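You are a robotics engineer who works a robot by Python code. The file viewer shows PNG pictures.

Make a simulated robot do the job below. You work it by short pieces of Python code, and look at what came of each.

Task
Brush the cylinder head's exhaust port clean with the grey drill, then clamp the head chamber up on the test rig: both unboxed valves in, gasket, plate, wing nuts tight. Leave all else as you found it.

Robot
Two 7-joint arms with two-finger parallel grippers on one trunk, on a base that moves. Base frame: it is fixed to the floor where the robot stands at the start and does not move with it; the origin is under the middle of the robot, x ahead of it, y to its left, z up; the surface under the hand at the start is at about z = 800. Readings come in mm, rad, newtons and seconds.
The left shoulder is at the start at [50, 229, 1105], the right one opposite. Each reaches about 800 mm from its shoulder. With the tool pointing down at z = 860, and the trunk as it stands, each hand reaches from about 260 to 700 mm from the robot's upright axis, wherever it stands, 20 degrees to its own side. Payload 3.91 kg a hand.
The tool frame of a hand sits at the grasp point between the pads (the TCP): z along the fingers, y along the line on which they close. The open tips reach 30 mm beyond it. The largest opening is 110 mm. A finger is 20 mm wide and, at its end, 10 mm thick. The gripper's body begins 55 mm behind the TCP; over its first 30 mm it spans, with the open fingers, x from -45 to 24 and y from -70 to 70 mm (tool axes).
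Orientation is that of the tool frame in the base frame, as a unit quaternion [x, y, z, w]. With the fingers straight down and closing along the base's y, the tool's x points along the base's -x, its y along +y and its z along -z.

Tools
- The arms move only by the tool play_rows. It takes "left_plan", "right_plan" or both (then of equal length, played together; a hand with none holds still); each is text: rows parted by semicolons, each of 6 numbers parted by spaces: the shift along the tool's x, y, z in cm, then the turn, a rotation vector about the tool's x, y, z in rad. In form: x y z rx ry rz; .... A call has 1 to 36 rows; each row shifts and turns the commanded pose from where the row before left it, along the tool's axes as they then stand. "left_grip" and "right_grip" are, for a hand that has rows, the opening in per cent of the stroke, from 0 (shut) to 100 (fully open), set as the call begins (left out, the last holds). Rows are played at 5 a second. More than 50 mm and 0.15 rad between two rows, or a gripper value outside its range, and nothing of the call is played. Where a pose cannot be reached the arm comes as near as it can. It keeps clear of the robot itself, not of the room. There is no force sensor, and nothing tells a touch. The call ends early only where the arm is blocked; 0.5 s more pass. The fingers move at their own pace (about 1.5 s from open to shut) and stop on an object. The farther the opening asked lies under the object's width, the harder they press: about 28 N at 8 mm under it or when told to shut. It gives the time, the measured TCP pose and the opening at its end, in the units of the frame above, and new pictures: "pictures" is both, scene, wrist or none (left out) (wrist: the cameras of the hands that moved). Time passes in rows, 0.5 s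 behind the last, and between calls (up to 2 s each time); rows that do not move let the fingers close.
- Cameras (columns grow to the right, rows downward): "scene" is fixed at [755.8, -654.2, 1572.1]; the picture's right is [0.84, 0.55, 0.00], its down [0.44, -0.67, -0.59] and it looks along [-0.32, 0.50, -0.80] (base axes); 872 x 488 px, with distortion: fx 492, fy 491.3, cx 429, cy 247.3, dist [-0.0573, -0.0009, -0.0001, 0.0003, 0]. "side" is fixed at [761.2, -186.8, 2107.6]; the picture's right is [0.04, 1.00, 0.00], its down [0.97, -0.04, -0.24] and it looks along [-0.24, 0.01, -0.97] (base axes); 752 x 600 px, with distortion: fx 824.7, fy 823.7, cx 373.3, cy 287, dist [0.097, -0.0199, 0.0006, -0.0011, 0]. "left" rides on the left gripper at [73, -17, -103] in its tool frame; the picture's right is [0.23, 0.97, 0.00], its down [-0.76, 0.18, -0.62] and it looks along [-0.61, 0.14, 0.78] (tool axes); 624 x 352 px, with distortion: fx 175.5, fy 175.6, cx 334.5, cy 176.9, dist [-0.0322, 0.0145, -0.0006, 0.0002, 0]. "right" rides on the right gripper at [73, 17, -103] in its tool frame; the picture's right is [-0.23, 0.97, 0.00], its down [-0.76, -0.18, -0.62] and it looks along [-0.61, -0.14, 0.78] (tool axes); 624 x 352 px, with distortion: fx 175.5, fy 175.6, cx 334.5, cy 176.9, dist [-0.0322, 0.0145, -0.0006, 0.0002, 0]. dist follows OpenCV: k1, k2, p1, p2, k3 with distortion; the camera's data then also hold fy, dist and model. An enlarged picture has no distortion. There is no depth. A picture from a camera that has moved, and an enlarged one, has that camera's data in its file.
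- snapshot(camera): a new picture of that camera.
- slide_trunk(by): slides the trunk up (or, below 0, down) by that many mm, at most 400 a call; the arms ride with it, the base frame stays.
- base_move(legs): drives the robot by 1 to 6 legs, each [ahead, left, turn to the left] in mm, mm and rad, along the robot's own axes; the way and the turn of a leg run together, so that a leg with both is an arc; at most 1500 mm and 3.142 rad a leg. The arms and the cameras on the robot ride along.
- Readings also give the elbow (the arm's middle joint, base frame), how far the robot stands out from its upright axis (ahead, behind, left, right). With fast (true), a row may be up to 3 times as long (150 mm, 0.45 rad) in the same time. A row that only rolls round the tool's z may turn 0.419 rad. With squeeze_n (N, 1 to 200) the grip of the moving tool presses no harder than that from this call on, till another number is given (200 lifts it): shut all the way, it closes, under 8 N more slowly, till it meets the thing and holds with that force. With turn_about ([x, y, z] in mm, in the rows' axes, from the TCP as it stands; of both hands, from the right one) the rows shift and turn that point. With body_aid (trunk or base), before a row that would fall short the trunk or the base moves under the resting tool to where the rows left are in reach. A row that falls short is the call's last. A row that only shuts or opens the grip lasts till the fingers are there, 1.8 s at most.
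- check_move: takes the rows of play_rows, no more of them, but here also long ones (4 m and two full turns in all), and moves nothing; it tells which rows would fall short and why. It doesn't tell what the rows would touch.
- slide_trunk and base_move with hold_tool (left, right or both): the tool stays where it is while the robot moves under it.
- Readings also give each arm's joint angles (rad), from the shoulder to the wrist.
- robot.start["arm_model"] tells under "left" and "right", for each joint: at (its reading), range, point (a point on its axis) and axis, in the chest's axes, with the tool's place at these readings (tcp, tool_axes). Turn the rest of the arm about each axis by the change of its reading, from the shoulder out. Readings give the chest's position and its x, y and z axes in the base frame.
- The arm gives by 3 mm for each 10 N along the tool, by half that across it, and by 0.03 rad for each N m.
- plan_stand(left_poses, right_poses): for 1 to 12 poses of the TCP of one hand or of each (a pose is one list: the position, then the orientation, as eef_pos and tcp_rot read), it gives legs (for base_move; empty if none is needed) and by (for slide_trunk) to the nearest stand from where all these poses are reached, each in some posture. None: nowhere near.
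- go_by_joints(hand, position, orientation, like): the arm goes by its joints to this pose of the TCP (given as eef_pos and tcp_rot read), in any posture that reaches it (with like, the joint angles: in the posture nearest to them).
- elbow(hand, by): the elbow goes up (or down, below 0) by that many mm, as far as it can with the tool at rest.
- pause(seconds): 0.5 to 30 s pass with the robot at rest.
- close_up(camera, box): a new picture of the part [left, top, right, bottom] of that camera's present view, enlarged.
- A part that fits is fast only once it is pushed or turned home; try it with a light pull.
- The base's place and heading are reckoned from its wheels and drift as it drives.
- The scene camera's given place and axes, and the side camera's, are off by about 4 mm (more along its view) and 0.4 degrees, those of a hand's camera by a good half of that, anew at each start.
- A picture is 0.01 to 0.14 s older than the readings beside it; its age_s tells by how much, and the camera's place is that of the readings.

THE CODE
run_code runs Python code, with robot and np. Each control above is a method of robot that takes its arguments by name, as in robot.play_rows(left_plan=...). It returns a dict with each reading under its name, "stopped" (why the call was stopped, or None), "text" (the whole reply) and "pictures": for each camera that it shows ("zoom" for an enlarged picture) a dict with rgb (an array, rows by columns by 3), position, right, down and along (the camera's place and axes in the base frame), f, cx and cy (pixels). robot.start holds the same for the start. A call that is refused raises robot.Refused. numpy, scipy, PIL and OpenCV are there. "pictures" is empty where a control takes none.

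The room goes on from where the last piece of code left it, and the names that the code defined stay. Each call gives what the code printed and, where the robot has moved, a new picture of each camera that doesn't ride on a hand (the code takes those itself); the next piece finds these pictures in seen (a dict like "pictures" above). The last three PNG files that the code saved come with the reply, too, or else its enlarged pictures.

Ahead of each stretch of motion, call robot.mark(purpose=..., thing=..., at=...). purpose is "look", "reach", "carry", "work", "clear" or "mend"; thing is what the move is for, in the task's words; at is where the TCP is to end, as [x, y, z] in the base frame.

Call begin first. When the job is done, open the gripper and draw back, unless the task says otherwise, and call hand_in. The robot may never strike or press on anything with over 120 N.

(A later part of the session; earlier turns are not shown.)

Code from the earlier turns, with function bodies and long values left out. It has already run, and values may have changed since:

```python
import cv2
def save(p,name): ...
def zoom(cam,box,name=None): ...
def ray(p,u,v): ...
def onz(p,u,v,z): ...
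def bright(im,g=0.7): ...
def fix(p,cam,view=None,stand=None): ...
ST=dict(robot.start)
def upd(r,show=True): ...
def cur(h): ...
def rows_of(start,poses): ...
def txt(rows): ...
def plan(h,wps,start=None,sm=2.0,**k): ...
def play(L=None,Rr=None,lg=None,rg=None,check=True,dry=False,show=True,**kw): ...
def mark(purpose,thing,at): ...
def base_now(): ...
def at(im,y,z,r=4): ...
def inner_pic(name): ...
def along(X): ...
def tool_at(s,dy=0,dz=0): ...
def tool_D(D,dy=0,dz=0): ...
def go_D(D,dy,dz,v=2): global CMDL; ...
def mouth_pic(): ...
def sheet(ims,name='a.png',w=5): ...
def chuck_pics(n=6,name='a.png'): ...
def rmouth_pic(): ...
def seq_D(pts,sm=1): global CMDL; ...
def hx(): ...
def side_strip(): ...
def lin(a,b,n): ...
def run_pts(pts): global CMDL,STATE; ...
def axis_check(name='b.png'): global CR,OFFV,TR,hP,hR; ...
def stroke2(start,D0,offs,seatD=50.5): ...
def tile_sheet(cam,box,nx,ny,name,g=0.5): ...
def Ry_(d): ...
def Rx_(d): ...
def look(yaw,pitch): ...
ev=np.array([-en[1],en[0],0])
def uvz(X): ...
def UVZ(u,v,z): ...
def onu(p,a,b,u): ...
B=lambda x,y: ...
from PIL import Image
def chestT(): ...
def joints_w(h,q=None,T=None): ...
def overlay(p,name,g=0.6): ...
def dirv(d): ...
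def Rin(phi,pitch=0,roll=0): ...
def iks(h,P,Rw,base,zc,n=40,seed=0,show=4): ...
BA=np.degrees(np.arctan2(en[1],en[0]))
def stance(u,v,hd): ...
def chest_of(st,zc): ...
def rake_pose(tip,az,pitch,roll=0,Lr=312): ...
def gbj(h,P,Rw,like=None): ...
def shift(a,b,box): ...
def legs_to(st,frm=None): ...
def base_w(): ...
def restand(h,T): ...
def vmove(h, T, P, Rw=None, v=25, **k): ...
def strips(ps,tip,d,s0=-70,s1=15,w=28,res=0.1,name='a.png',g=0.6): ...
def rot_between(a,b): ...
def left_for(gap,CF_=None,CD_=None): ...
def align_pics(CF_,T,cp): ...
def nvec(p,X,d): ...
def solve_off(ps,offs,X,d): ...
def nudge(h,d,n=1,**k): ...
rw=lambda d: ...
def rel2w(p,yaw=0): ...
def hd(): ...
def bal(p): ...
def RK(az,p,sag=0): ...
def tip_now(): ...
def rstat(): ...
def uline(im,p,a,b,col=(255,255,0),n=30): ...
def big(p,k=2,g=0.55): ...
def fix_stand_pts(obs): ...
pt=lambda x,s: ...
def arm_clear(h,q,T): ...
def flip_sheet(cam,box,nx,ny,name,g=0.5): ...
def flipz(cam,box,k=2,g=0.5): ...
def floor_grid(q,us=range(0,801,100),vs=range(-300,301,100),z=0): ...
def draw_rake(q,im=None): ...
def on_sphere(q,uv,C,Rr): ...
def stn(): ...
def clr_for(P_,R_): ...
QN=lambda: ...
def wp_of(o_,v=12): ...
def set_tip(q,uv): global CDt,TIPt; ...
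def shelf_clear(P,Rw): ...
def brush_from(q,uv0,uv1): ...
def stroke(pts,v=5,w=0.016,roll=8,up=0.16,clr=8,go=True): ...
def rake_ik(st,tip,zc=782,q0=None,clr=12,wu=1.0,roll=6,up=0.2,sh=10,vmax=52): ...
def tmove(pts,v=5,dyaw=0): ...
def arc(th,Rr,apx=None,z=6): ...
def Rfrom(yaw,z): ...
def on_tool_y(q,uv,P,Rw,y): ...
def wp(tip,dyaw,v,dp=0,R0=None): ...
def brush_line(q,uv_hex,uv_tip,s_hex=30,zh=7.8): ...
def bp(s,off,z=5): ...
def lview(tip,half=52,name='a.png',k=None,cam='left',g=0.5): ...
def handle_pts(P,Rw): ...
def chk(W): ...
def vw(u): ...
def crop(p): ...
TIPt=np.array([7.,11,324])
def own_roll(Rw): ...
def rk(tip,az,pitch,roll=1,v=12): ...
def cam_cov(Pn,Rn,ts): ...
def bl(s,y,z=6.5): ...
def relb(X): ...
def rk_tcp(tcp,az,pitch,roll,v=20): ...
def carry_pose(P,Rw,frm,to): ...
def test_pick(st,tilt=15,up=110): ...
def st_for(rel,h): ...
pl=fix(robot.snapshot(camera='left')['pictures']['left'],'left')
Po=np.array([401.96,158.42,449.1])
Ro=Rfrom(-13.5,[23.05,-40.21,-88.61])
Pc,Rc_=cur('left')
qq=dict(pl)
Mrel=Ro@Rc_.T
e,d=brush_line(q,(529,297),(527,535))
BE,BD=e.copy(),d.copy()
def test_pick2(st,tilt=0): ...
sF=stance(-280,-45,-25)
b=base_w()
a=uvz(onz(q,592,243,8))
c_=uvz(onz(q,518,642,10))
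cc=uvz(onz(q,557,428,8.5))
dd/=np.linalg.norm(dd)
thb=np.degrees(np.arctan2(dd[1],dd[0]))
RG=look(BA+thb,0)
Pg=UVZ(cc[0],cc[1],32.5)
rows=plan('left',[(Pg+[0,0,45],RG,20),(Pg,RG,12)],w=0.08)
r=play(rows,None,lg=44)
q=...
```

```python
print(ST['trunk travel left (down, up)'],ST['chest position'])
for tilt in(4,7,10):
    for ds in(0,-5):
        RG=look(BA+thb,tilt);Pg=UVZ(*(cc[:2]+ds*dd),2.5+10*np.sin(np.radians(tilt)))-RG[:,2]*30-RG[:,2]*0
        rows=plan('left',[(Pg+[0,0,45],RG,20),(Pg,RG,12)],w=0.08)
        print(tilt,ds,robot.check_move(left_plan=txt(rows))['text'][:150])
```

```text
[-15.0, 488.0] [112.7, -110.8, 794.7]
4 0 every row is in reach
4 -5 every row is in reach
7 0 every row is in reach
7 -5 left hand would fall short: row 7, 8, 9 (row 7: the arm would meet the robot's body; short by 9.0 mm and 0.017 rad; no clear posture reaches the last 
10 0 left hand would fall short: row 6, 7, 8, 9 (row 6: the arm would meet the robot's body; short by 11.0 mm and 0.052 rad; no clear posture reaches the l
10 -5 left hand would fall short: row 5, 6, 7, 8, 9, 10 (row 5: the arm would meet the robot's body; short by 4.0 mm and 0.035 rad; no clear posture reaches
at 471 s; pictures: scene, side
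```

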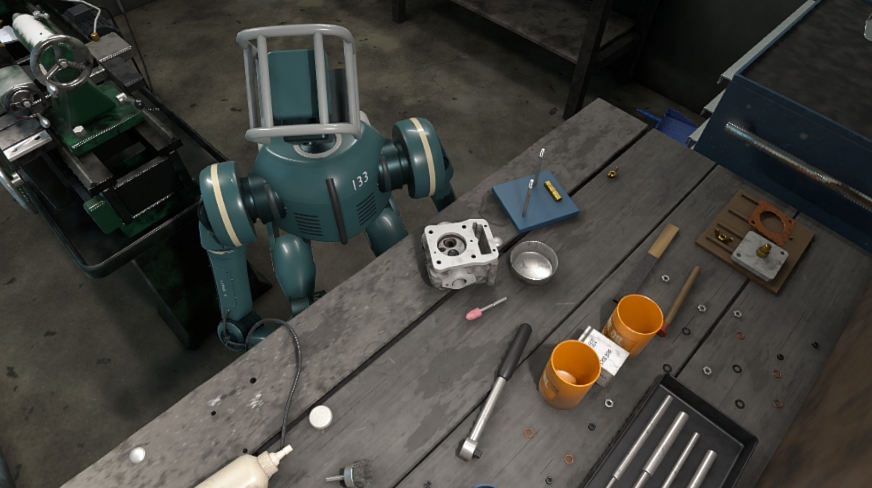

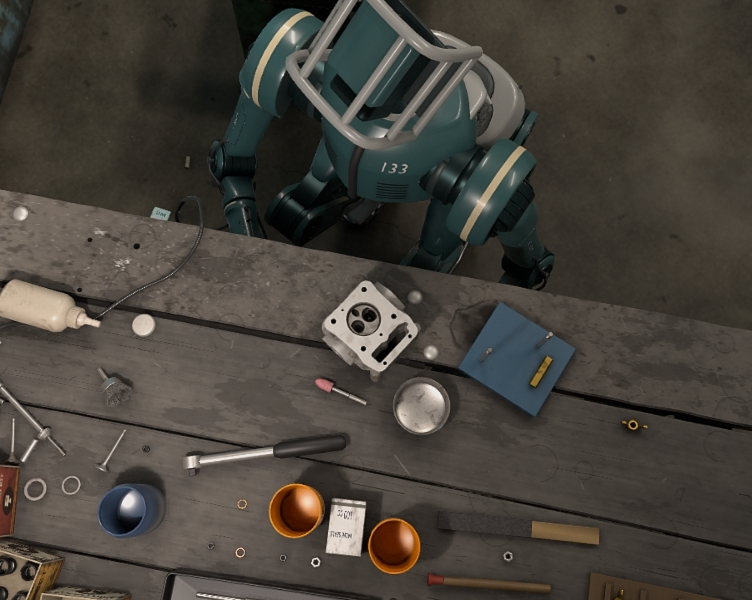

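```python
tilt=4.5;RG=look(BA+thb,tilt);Pg=UVZ(*(cc[:2]-1*dd),2.8)-RG[:,2]*30
rows=plan('left',[(Pg+[0,0,45],RG,20),(Pg,RG,11)],w=0.08)
mark('mend','fallen brush, pick it up',Pg)
r=play(rows,None,lg=44)
if r is not None:
    print(uvz(cur('left')[0]),uvz(Pg),arm_clear('left',np.array(ST['left_joint angles']),chestT()).round())
    q=lview((cc[0],cc[1],0),70)
```

```text
t 474.8 stopped: None
  left [512.96 -34.78  34.2 ] yaw -23.8 z [  6.91  -3.08 -99.71] w 44.3 q [ 0.27  0.23 -1.02  0.26  1.   -0.34  0.28]
  right [ 550.28 -460.55  480.7 ] yaw 41.5 z [ 89.22 -30.19 -33.58] w 62.2 q [ 0.43  0.24 -0.88  1.61 -0.35 -0.71 -0.5 ]
[ 90.73 120.51  34.2 ] [ 89.37 118.13  32.71] [ 75.  65.  60. 127. 134.]
at 475 s; pictures: scene, side, a.png
```

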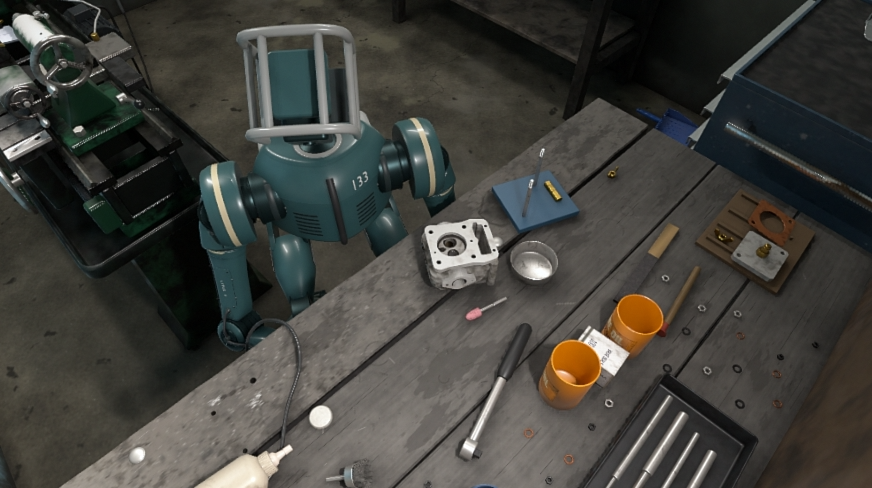

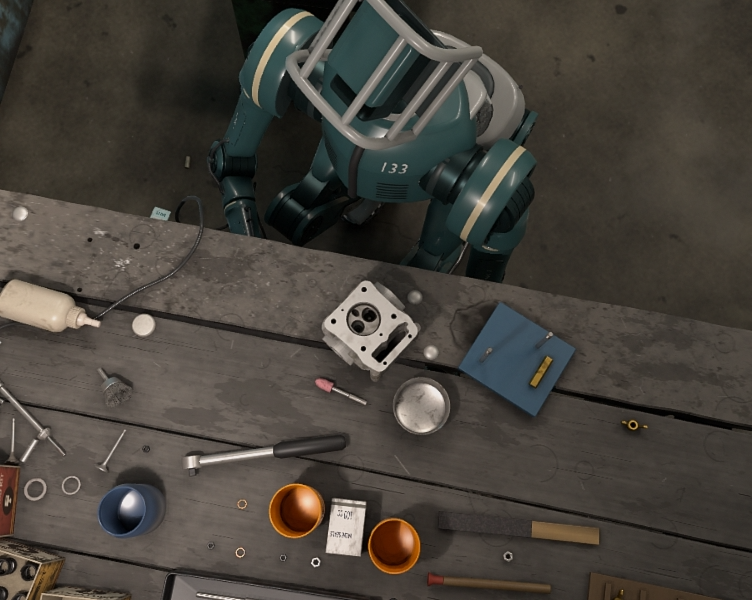

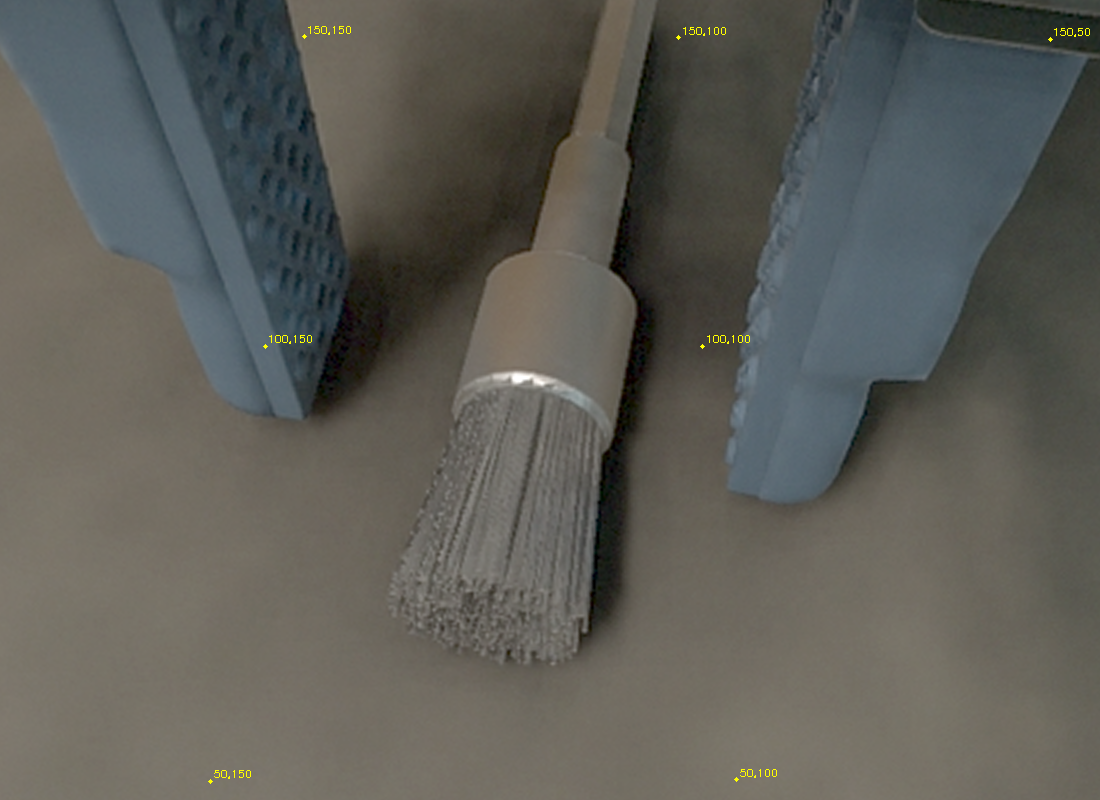

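```python
P,Rw=cur('left')
r=play(rows_of((P,Rw),[(P+[0,0,-1.5]-1.5*ev,Rw)]),None,check=False,show=False)
r=play([np.zeros(6)],None,lg=0,check=False)
P,Rw=cur('left')
mark('mend','fallen brush, lift it',P+[0,0,130])
r=play(plan('left',[(P+[0,0,40],Rw,14),(P+[0,0,130]+25*ev,look(BA+thb,0),25)]),None)
print(arm_clear('left',np.array(ST['left_joint angles']),chestT()).round())
save(big(zoom('left',[250,90,420,210]),2,0.5),'a.png')
```

```text
clock: 476.4
left_eef_pos: [510.2, -33.4, 33.7]
left_tcp_rot: [0.207, 0.978, -0.007, 0.036]
left_gripper_width: 44.3
left_joint angles: [0.307, 0.234, -1.278, 0.237, 1.241, -0.302, 0.288]
left_elbow: [402.9, 18.1, 506.2]
right_eef_pos: [544.9, -459.5, 478.5]
right_tcp_rot: [-0.41, 0.707, -0.435, 0.378]
right_gripper_width: 62.2
right_joint angles: [0.419, 0.241, -0.876, 1.609, -0.356, -0.702, -0.492]
right_elbow: [81.2, -452.0, 521.5]
left joints allow a turn about the tool's z of: [3.491, -0.175]
trunk travel left (down, up): [-15.0, 488.0]
robot x, y, heading: [109.5, -108.5, -0.663]
stands out: [601.0, 295.0, 365.0, 356.0]
chest position: [112.7, -110.8, 794.7]
chest axes: [[0.7863, -0.6178, -0.0017], [0.6178, 0.7863, -0.0001], [0.0014, -0.001, 1.0]]
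stopped in row 1 (left hand): the arm was blocked (arm near the robot's body); the commanded pose is now the measured one
t 477.9 stopped: None
  left [512.26 -36.18  34.6 ] yaw -23.9 z [  6.36  -2.77 -99.76] w 15.9 q [ 0.31  0.24 -1.29  0.27  1.21 -0.31  0.34]
  right [ 548.78 -460.45  478.6 ] yaw 41.5 z [ 89.22 -30.19 -33.58] w 62.2 q [ 0.42  0.24 -0.88  1.61 -0.36 -0.7  -0.49]
t 480.0 stopped: None
  left [517.67 -11.76 163.8 ] yaw -23.8 z [   0.43    0.11 -100.  ] w 15.9 q [ 0.28  0.86 -1.33  1.38  0.73 -0.72  1.05]
  right [ 548.78 -460.45  478.7 ] yaw 41.5 z [ 89.22 -30.19 -33.58] w 62.2 q [ 0.42  0.24 -0.88  1.61 -0.36 -0.7  -0.49]
[75. 44.  8. 37. 44.]
at 480 s; pictures: scene, side, a.png
```

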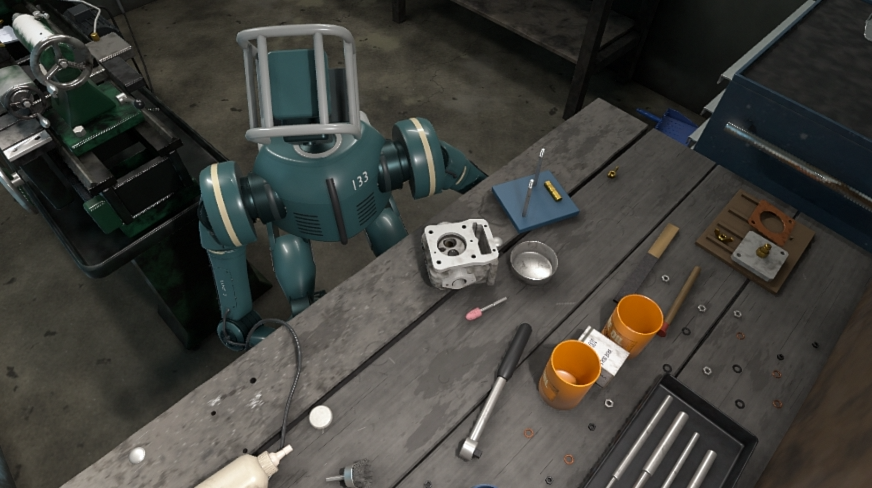

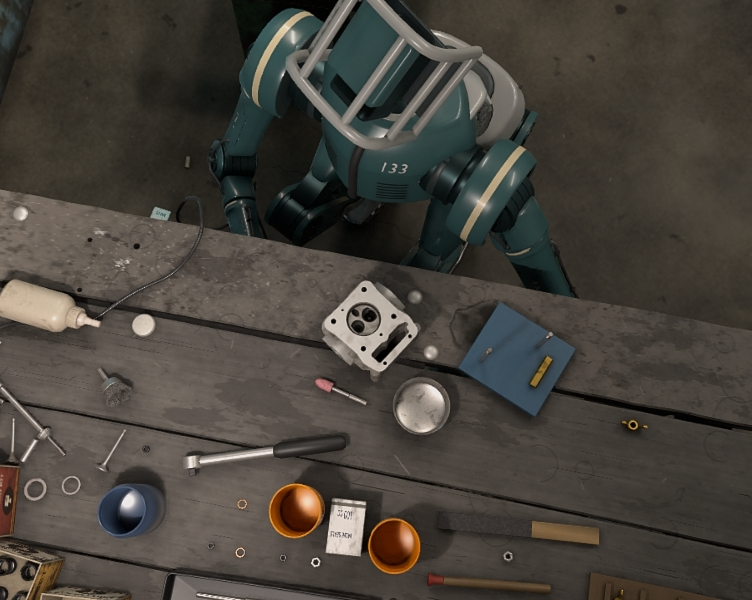

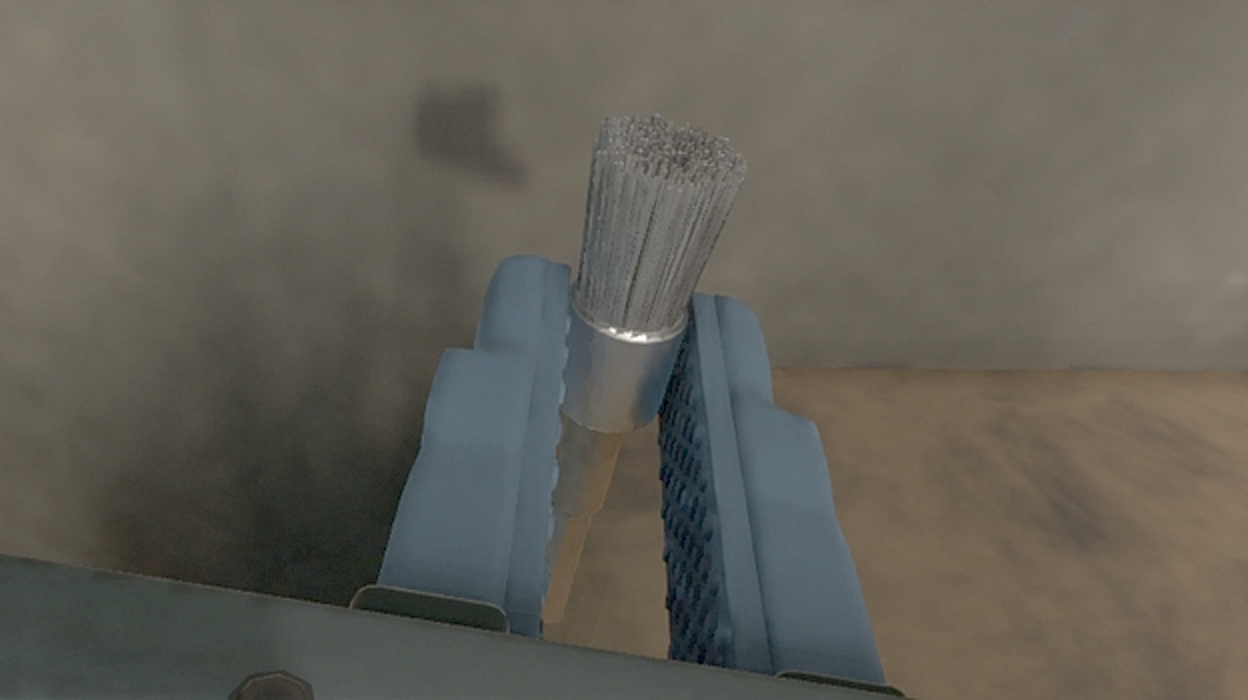

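```python
s1=stance(-320,70,-20);s2=stance(-540,170,-10);l1=legs_to(s1,base_w());l2=legs_to(s2,s1);print(l1,l2)
b=base_w()
for s_ in(s1,s2):
    print([uvz(carry_pose(X,np.eye(3),b,s_)[0]).round() for X in(cur('left')[0],joints_w('left')[0][3],cur('right')[0],joints_w('right')[0][3],UVZ(*tip_now()))],arm_clear('left',np.array(ST['left_joint angles']),chest_of(s_,795)).round())
mark('mend','fallen brush, bring it back to the bench',carry_pose(*cur('left'),b,s2)[0])
r=upd(robot.base_move(legs=[l1,l2]));rstat();print(r['text'][-40:])
b=base_w();print(uvz([b[0],b[1],0]),np.degrees(b[2])-BA,'left',uvz(cur('left')[0]))
```

```text
[-81.76417290046268, 90.9064266432615, 0.08780128206739823] [-238.68842367455426, 39.70276583055278, 0.17453292519943298]
[array([ 31., 291., 164.]), array([-58., 456., 588.]), array([ 199., -126.,  479.]), array([-245., -264.,  521.]), array([ 499., -135.,  356.])] [133. 106.  66.  60.  67.]
[array([-232.,  449.,  164.]), array([-349.,  595.,  588.]), array([  6.,  67., 479.]), array([-408., -146.,  521.]), array([302., 111., 356.])] [389. 373. 330. 319. 317.]
t 483.0 stopped: None
  left [272.35 358.56 163.2 ] yaw -8.4 z [   0.21    0.19 -100.  ] w 15.9 q [ 0.28  0.87 -1.33  1.38  0.73 -0.72  1.05]
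  right [420.17 -65.91 479.1 ] yaw 57.1 z [ 93.92  -5.78 -33.85] w 62.2 q [ 0.42  0.24 -0.88  1.61 -0.35 -0.7  -0.5 ]
tip [303.3 113.8 355.1] az 9.5 pitch 22.3 roll 10.8 TCP [  7.  69. 479.] S [-530.  -64.  796.] E [-406. -145.  523.] W [-170.   40.  544.] clear [468. 450. 405. 394. 181.]
0.921, -0.0001], [0.0016, -0.0006, 1.0]]
[-540.29  170.41    0.  ] -9.797720282144564 left [-231.74  450.09  163.2 ]
at 483 s; pictures: scene, side
```

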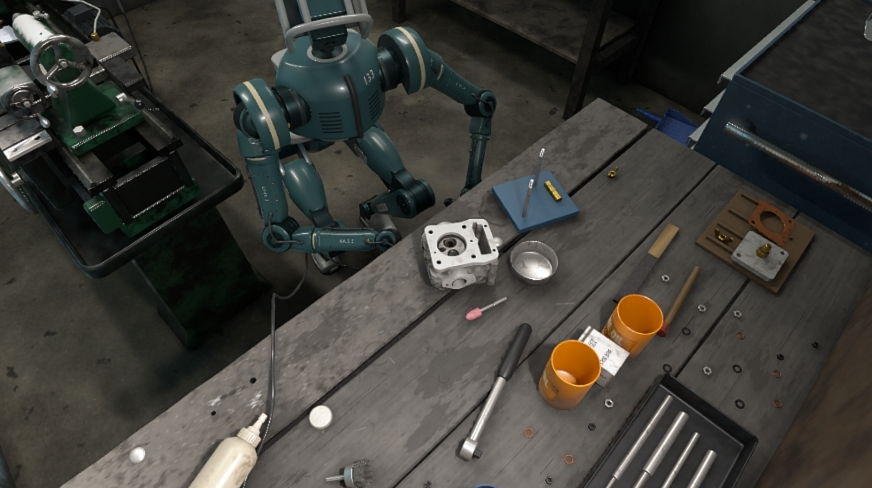

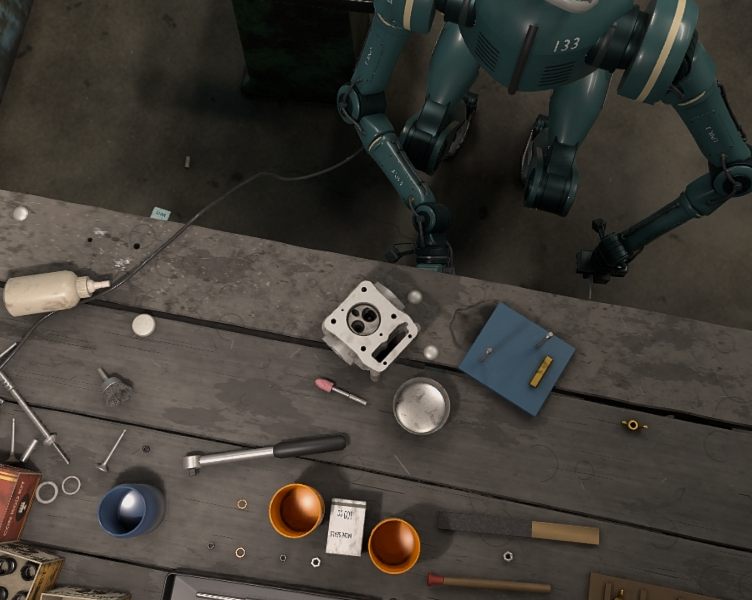

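```python
save(big(zoom('scene',[230,170,480,340]),1,0.45),'a.png')
save(big(zoom('side',[220,60,480,280]),2,0.45),'b.png')
pr6=fix(robot.snapshot(camera='right')['pictures']['right'],'right');pl=fix(robot.snapshot(camera='left')['pictures']['left'],'left')
Image.fromarray(np.vstack([big(pr6,2,0.5)['rgb'],big(pl,2,0.5)['rgb']])).save('c.png')
```

```text
at 484 s; pictures: a.png, b.png, c.png
```

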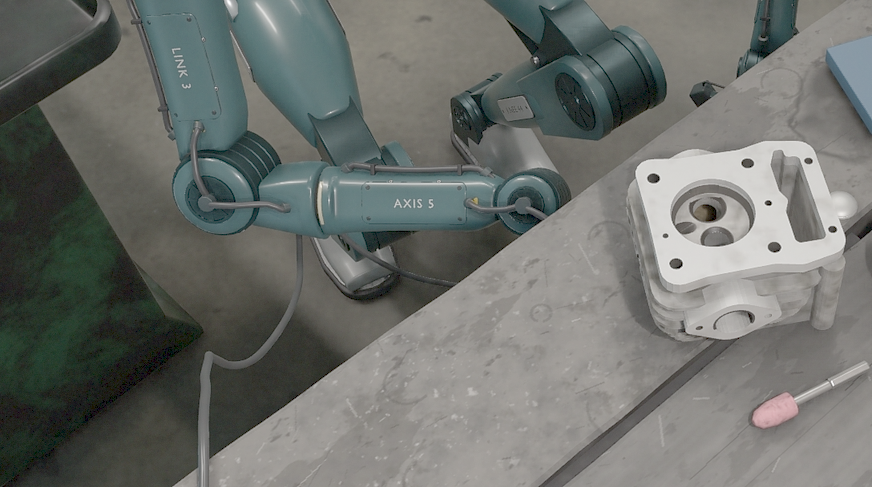

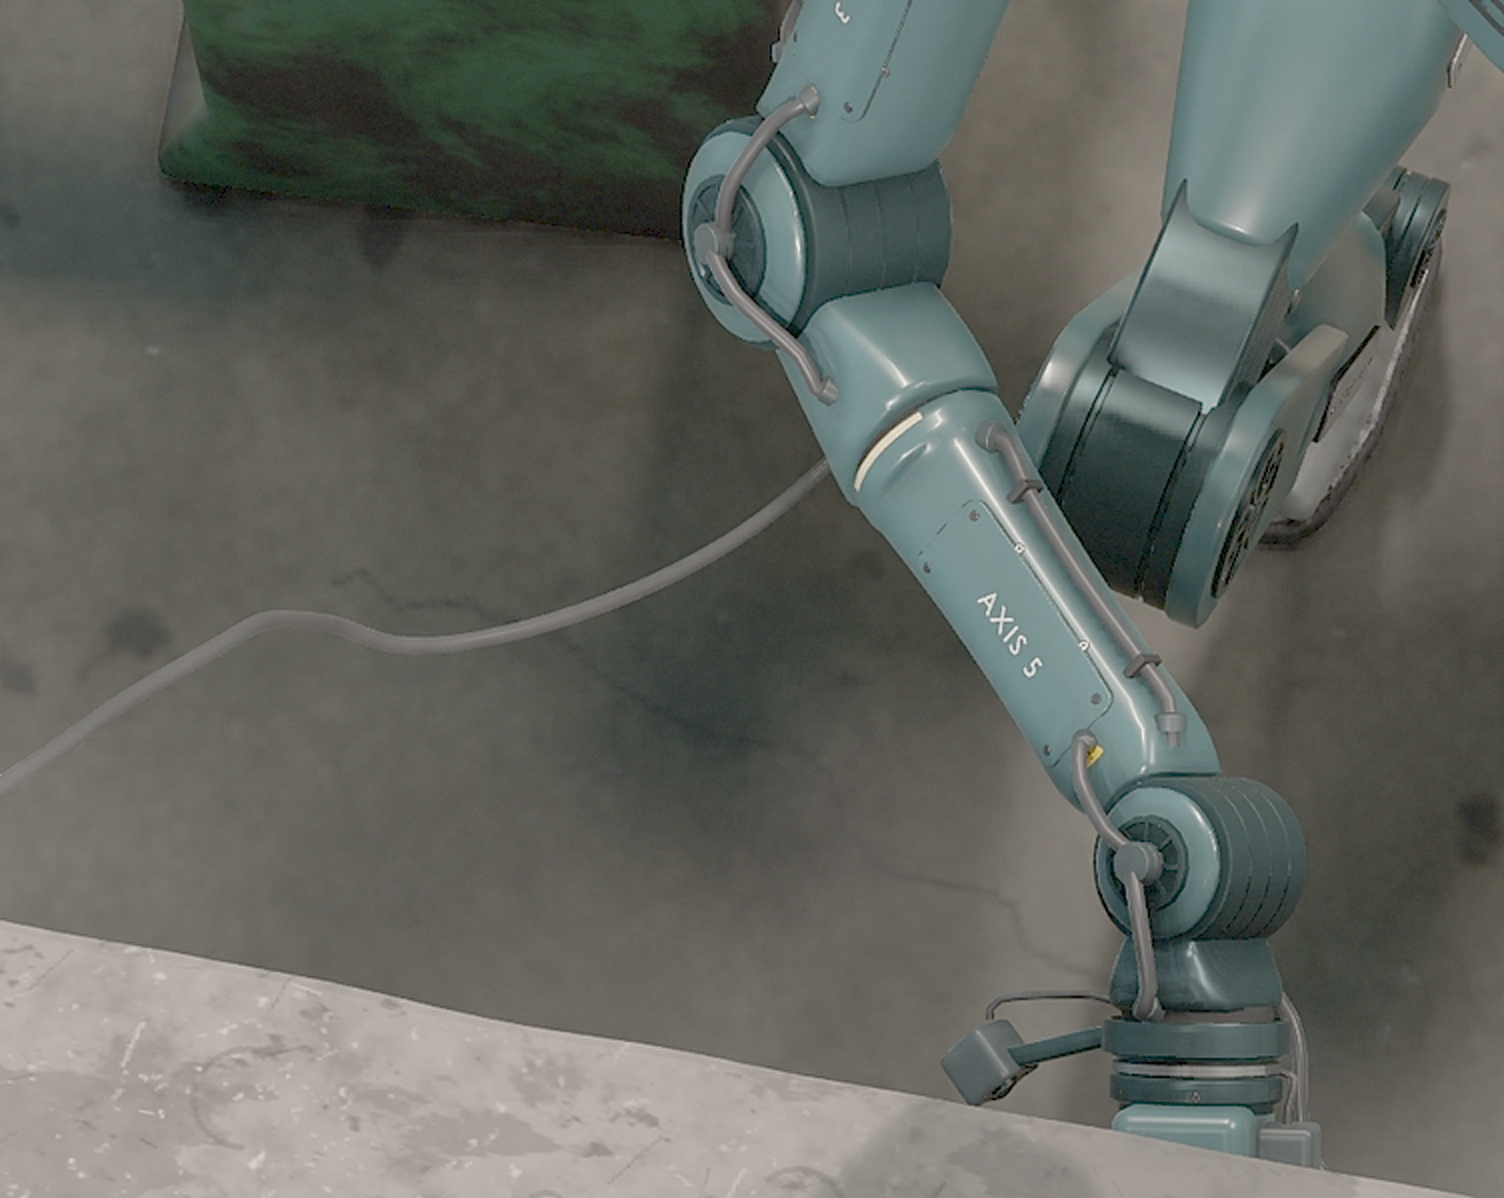

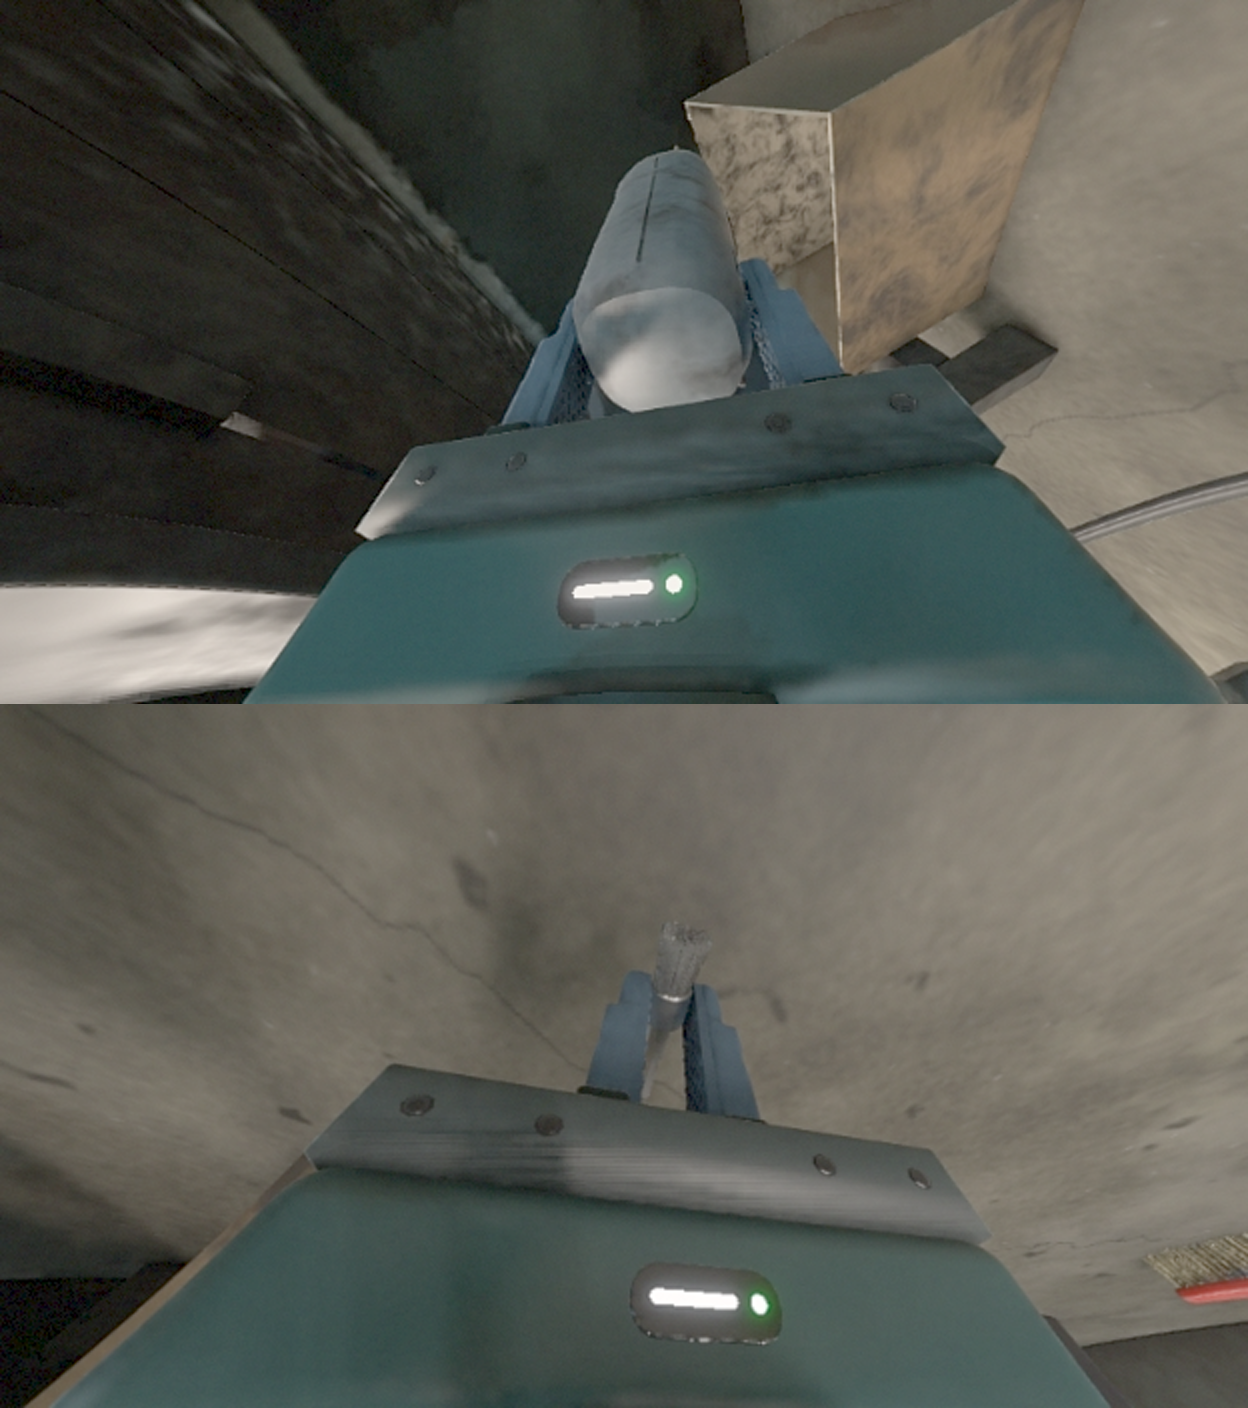

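```python
sd=fix(robot.snapshot(camera='side')['pictures']['side'],'side');sc=fix(robot.snapshot(camera='scene')['pictures']['scene'],'scene')
A_=np.array([(203,485),(204,420),(208,357),(235,365),(262,350),(285,315),(298,275),(299,237)],float)/3.488+[230,170]
B_=np.array([(0,783),(130,698),(265,620),(330,625),(410,645),(520,630),(640,590),(740,535),(828,467)],float)/5.785+[220,60]
def densify(A,n=30): return np.concatenate([np.linspace(A[i],A[i+1],n,endpoint=False) for i in range(len(A)-1)]+[A[-1:]])
Ad=densify(A_)
def skew(o1,d1,o2,d2):
    n=np.cross(d1,d2);t=np.linalg.solve(np.c_[d1,-d2,n],o2-o1);return abs(t[2])*np.linalg.norm(n),(o1+t[0]*d1+o2+t[1]*d2)/2
for p in B_:
    o1,d1=ray(sd,*p);res=[skew(o1,d1,*ray(sc,*a)) for a in Ad];i=int(np.argmin([x[0] for x in res]));print(p.round(),round(res[i][0],1),uvz(res[i][1]).round(),'rel',relb(res[i][1]))
b=base_w();print('elbow',relb(joints_w('right')[0][3]),'wrist',relb(joints_w('right')[0][5]))
for uv in[(350,248),(400,272),(455,285)]:
    print([relb(onz(sc,*(np.array(uv)/3.488+[230,170]),z)) for z in(100,200,300,400)])
```

```text
[220. 195.] 13.0 [ -25. -288.  894.] rel [ 585. -364.  894.]
[242. 181.] 18.2 [ -77. -274.  825.] rel [ 532. -359.  825.]
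[266. 167.] 21.5 [-136. -257.  745.] rel [ 471. -353.  745.]
[277. 168.] 11.6 [-155. -248.  711.] rel [ 451. -346.  711.]
[291. 171.] 0.0 [-192. -242.  623.] rel [ 414. -347.  623.]
[310. 169.] 0.2 [-279. -238.  425.] rel [ 327. -359.  425.]
[331. 162.] 0.0 [-266. -185.  520.] rel [ 331. -303.  520.]
[348. 152.] 0.1 [-461. -200.  114.] rel [ 141. -352.  114.]
[363. 141.] 0.2 [-413. -148.  315.] rel [ 179. -292.  315.]
elbow [ 186. -288.  523.] wrist [387. -65. 544.]
[array([-43., -99., 100.]), array([  34., -121.,  200.]), array([ 112., -143.,  300.]), array([ 189., -164.,  400.])]
[array([ 16., -69., 100.]), array([ 89., -93., 200.]), array([ 163., -117.,  300.]), array([ 236., -141.,  400.])]
[array([ 64., -28., 100.]), array([134., -55., 200.]), array([204., -82., 300.]), array([ 274., -109.,  400.])]
at 484 s; pictures: none, as the robot has not moved
```

```python
s0=fix(robot.start['pictures']['side'],'side');c0=fix(robot.start['pictures']['scene'],'scene')
def two(p0,p1,box,k=4):
    return np.hstack([cv2.resize(bright(p['rgb'],0.6)[box[1]:box[3],box[0]:box[2]],None,fx=k,fy=k,interpolation=cv2.INTER_CUBIC) for p in(p0,p1)])
Image.fromarray(two(s0,sd,(0,190,200,600),3)).save('a.png')
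Image.fromarray(two(c0,sc,(90,340,400,488),2.4)).save('b.png')
```

```text
at 484 s; pictures: a.png, b.png
```

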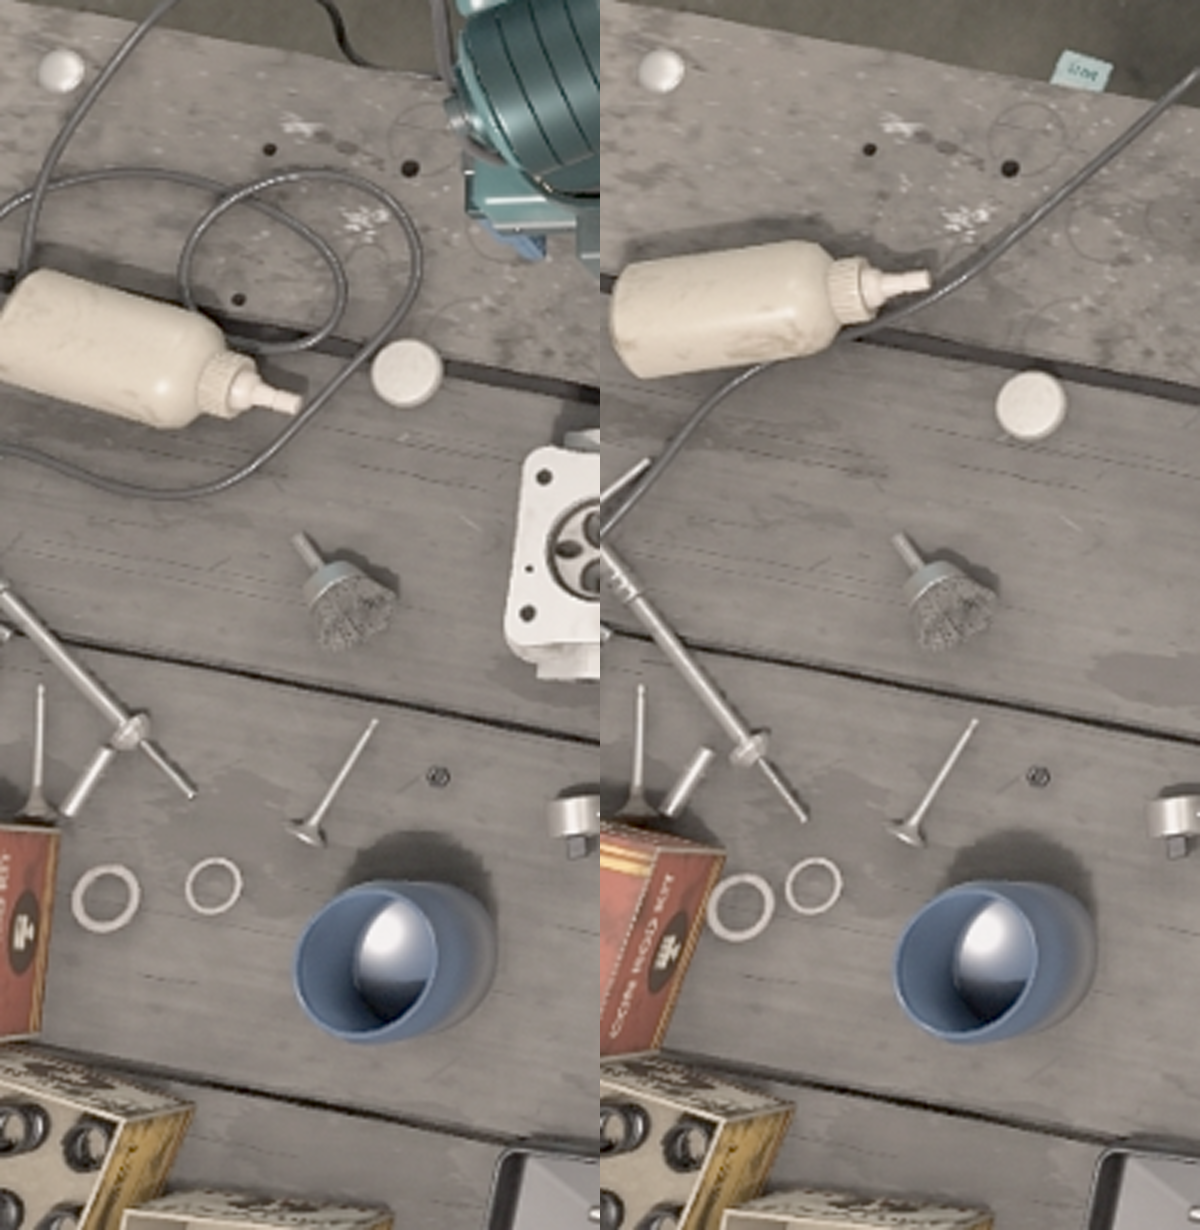

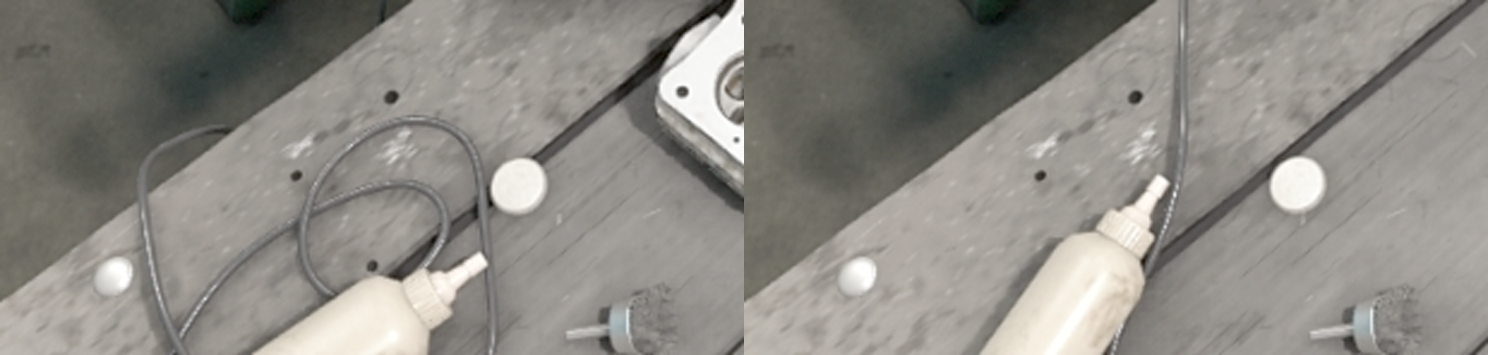

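```python
W=[rk_tcp((-40,25,472),2,36,8,20),rk_tcp((-100,5,458),0,60,0,20),rk_tcp((-125,0,450),0,75,-5,20)];chk(W)
print([uvz(w_[0]+w_[1]@TIPt).round() for w_ in W])
mark('mend','drill, draw it clear of the bench',W[-1][0])
r=play(None,plan('right',W,w=0.07));rstat()
save(big(zoom('scene',[230,150,480,320]),1,0.45),'a.png')
save(big(zoom('side',[220,60,520,300]),1,0.45),'b.png')
pr6=fix(robot.snapshot(camera='right')['pictures']['right'],'right');save(big(pr6,2,0.5),'c.png')
```

```text
TCP [-40.  25. 472.] handle [-48. 190. 503.] [-46. 243. 509.] shelf 273 q [ 0.45  0.39 -0.95  1.82 -0.13 -1.07 -0.52] 0.0 [468. 451. 405.]
TCP [-100.    5.  458.] handle [-110.  172.  475.] [-110.  225.  475.] shelf 218 q [ 0.91  0.61 -1.41  1.93  0.47 -1.31 -0.38] 0.0 [468. 431. 322.]
TCP [-125.    0.  450.] handle [-144.  166.  466.] [-149.  219.  464.] shelf 201 q [ 1.1   0.61 -1.55  1.89  0.84 -1.32 -0.48] 0.0 [468. 424. 293.]
[array([222.,  29., 281.]), array([ 62.,   0., 177.]), array([-41.,  -5., 137.])]
t 487.2 stopped: None
  left [271.45 358.26 164.5 ] yaw -8.4 z [   0.41    0.17 -100.  ] w 15.9 q [ 0.28  0.87 -1.33  1.38  0.73 -0.72  1.05]
  right [ 275.   -104.73  448.8 ] yaw 82.5 z [ 30.95  -6.22 -94.89] w 62.2 q [ 0.52  0.42 -0.86  1.9   0.47 -1.65 -0.9 ]
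tip [-36.3  -6.7 137.4] az -0.5 pitch 74.1 roll -3.7 TCP [-126.   -1.  449.] S [-531.  -63.  796.] E [-398. -202.  551.] W [-187.   -2.  630.] clear [469. 448. 388. 377. 160.]
at 489 s; pictures: scene, side, a.png, b.png, c.png
```

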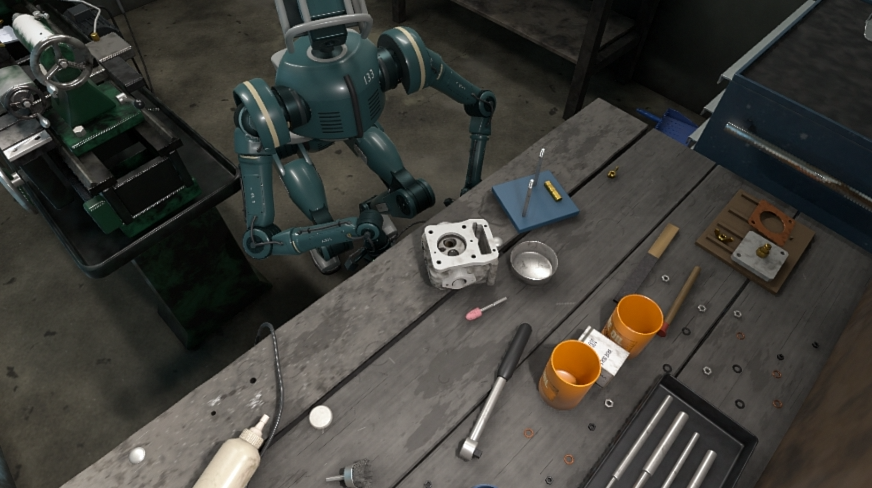

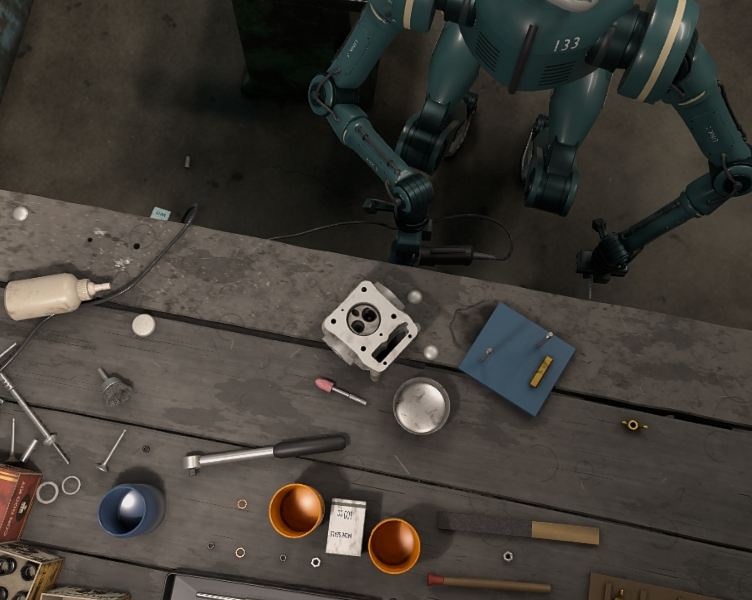

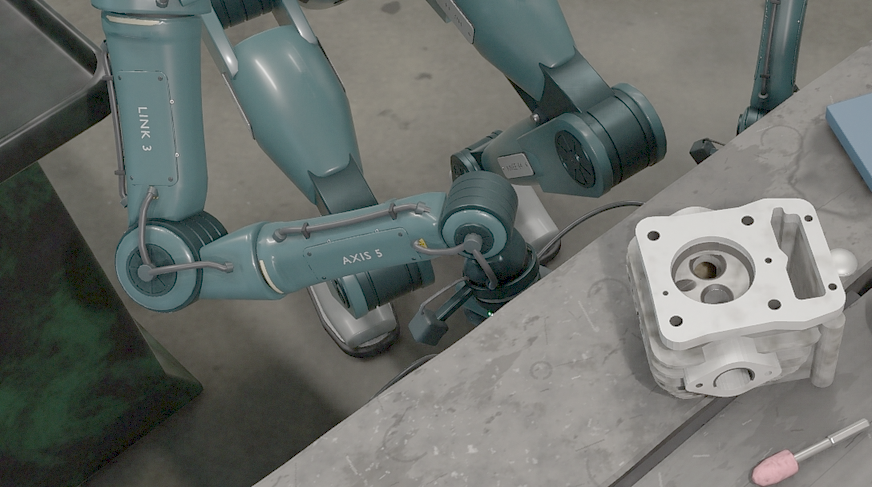

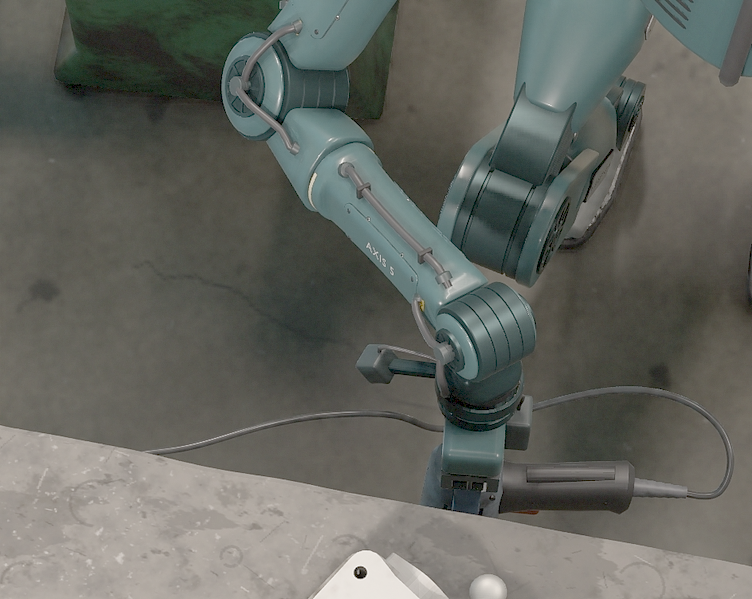

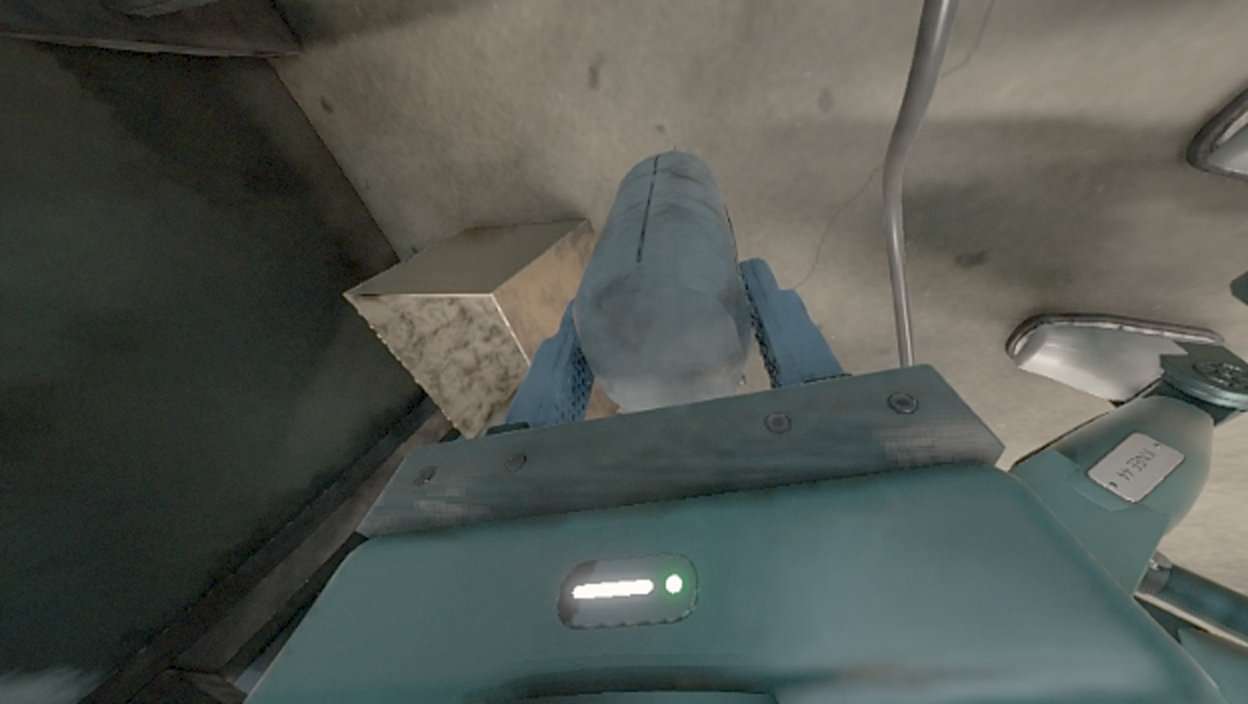

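```python
mark('mend','drill and brush, bring them up to the bench',cur('right')[0]+[0,0,310])
r=upd(robot.slide_trunk(by=310));rstat();print(ST['chest position'])
b=base_w();sB=stance(-280,-200,5)
wI=rk((0,0,0),55-BA,0,12);RI=wI[1];PI=np.array([617,-118,958.])-RI@TIPt
Pc,Rc_=carry_pose(PI,RI,sB,b);print(PI,uvz(Pc),uvz(Pc+Rc_@TIPt))
W=[rk_tcp((-165,0,850),25,66,-2,30),rk_tcp((-205,10,930),50,40,7,30),rk_tcp((-225,30,965),56,12,11,30),(Pc,Rc_,25)];chk(W);print([uvz(w_[0]+w_[1]@TIPt).round() for w_ in W])
```

```text
t 493.3 stopped: None
  left [271.64 359.96 474.7 ] yaw -8.4 z [   0.41    0.17 -100.  ] w 15.9 q [ 0.28  0.87 -1.32  1.39  0.73 -0.73  1.05]
  right [ 274.8  -103.73  759.9 ] yaw 82.3 z [ 29.46  -5.75 -95.39] w 62.2 q [ 0.53  0.42 -0.85  1.9   0.49 -1.67 -0.9 ]
tip [-41.8  -5.3 447.1] az -0.3 pitch 75.0 roll -3.2 TCP [-126.    0.  760.] S [-530.  -64. 1103.] E [-393. -202.  861.] W [-183.   -3.  942.] clear [548. 497. 357. 346. 186.]
[-92.4, 158.2, 1103.4]
[ 427.18 -380.57  959.04] [-196.85   42.62  959.04] [  1.41 298.88 958.  ]
TCP [-165.    0.  850.] handle [-248.  146.  866.] [-272.  193.  865.] shelf 556 q [ 1.05  0.82 -1.31  2.24  0.9  -1.33 -0.84] 0.0 [548. 509. 377.]
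TCP [-205.   10.  930.] handle [-333.  115.  958.] [-371.  152.  963.] shelf 695 q [ 0.51  1.02 -0.67  2.47  1.1  -0.97 -1.33] 0.0 [548. 532. 462.]
TCP [-225.   30.  965.] handle [-368.  111. 1000.] [-410.  142. 1010.] shelf 747 q [ 0.02  0.98 -0.36  2.48  1.39 -0.49 -1.81] 0.0 [548. 547. 523.]
TCP [-197.   43.  959.] handle [-340.  125.  994.] [-381.  156. 1005.] shelf 728 q [-0.02  0.76 -0.4   2.36  1.56 -0.39 -2.16] 0.0 [548. 542. 516.]
[array([-43.,  51., 554.]), array([-42., 197., 721.]), array([-44., 290., 897.]), array([  1., 299., 958.])]
at 493 s; pictures: scene, side
```

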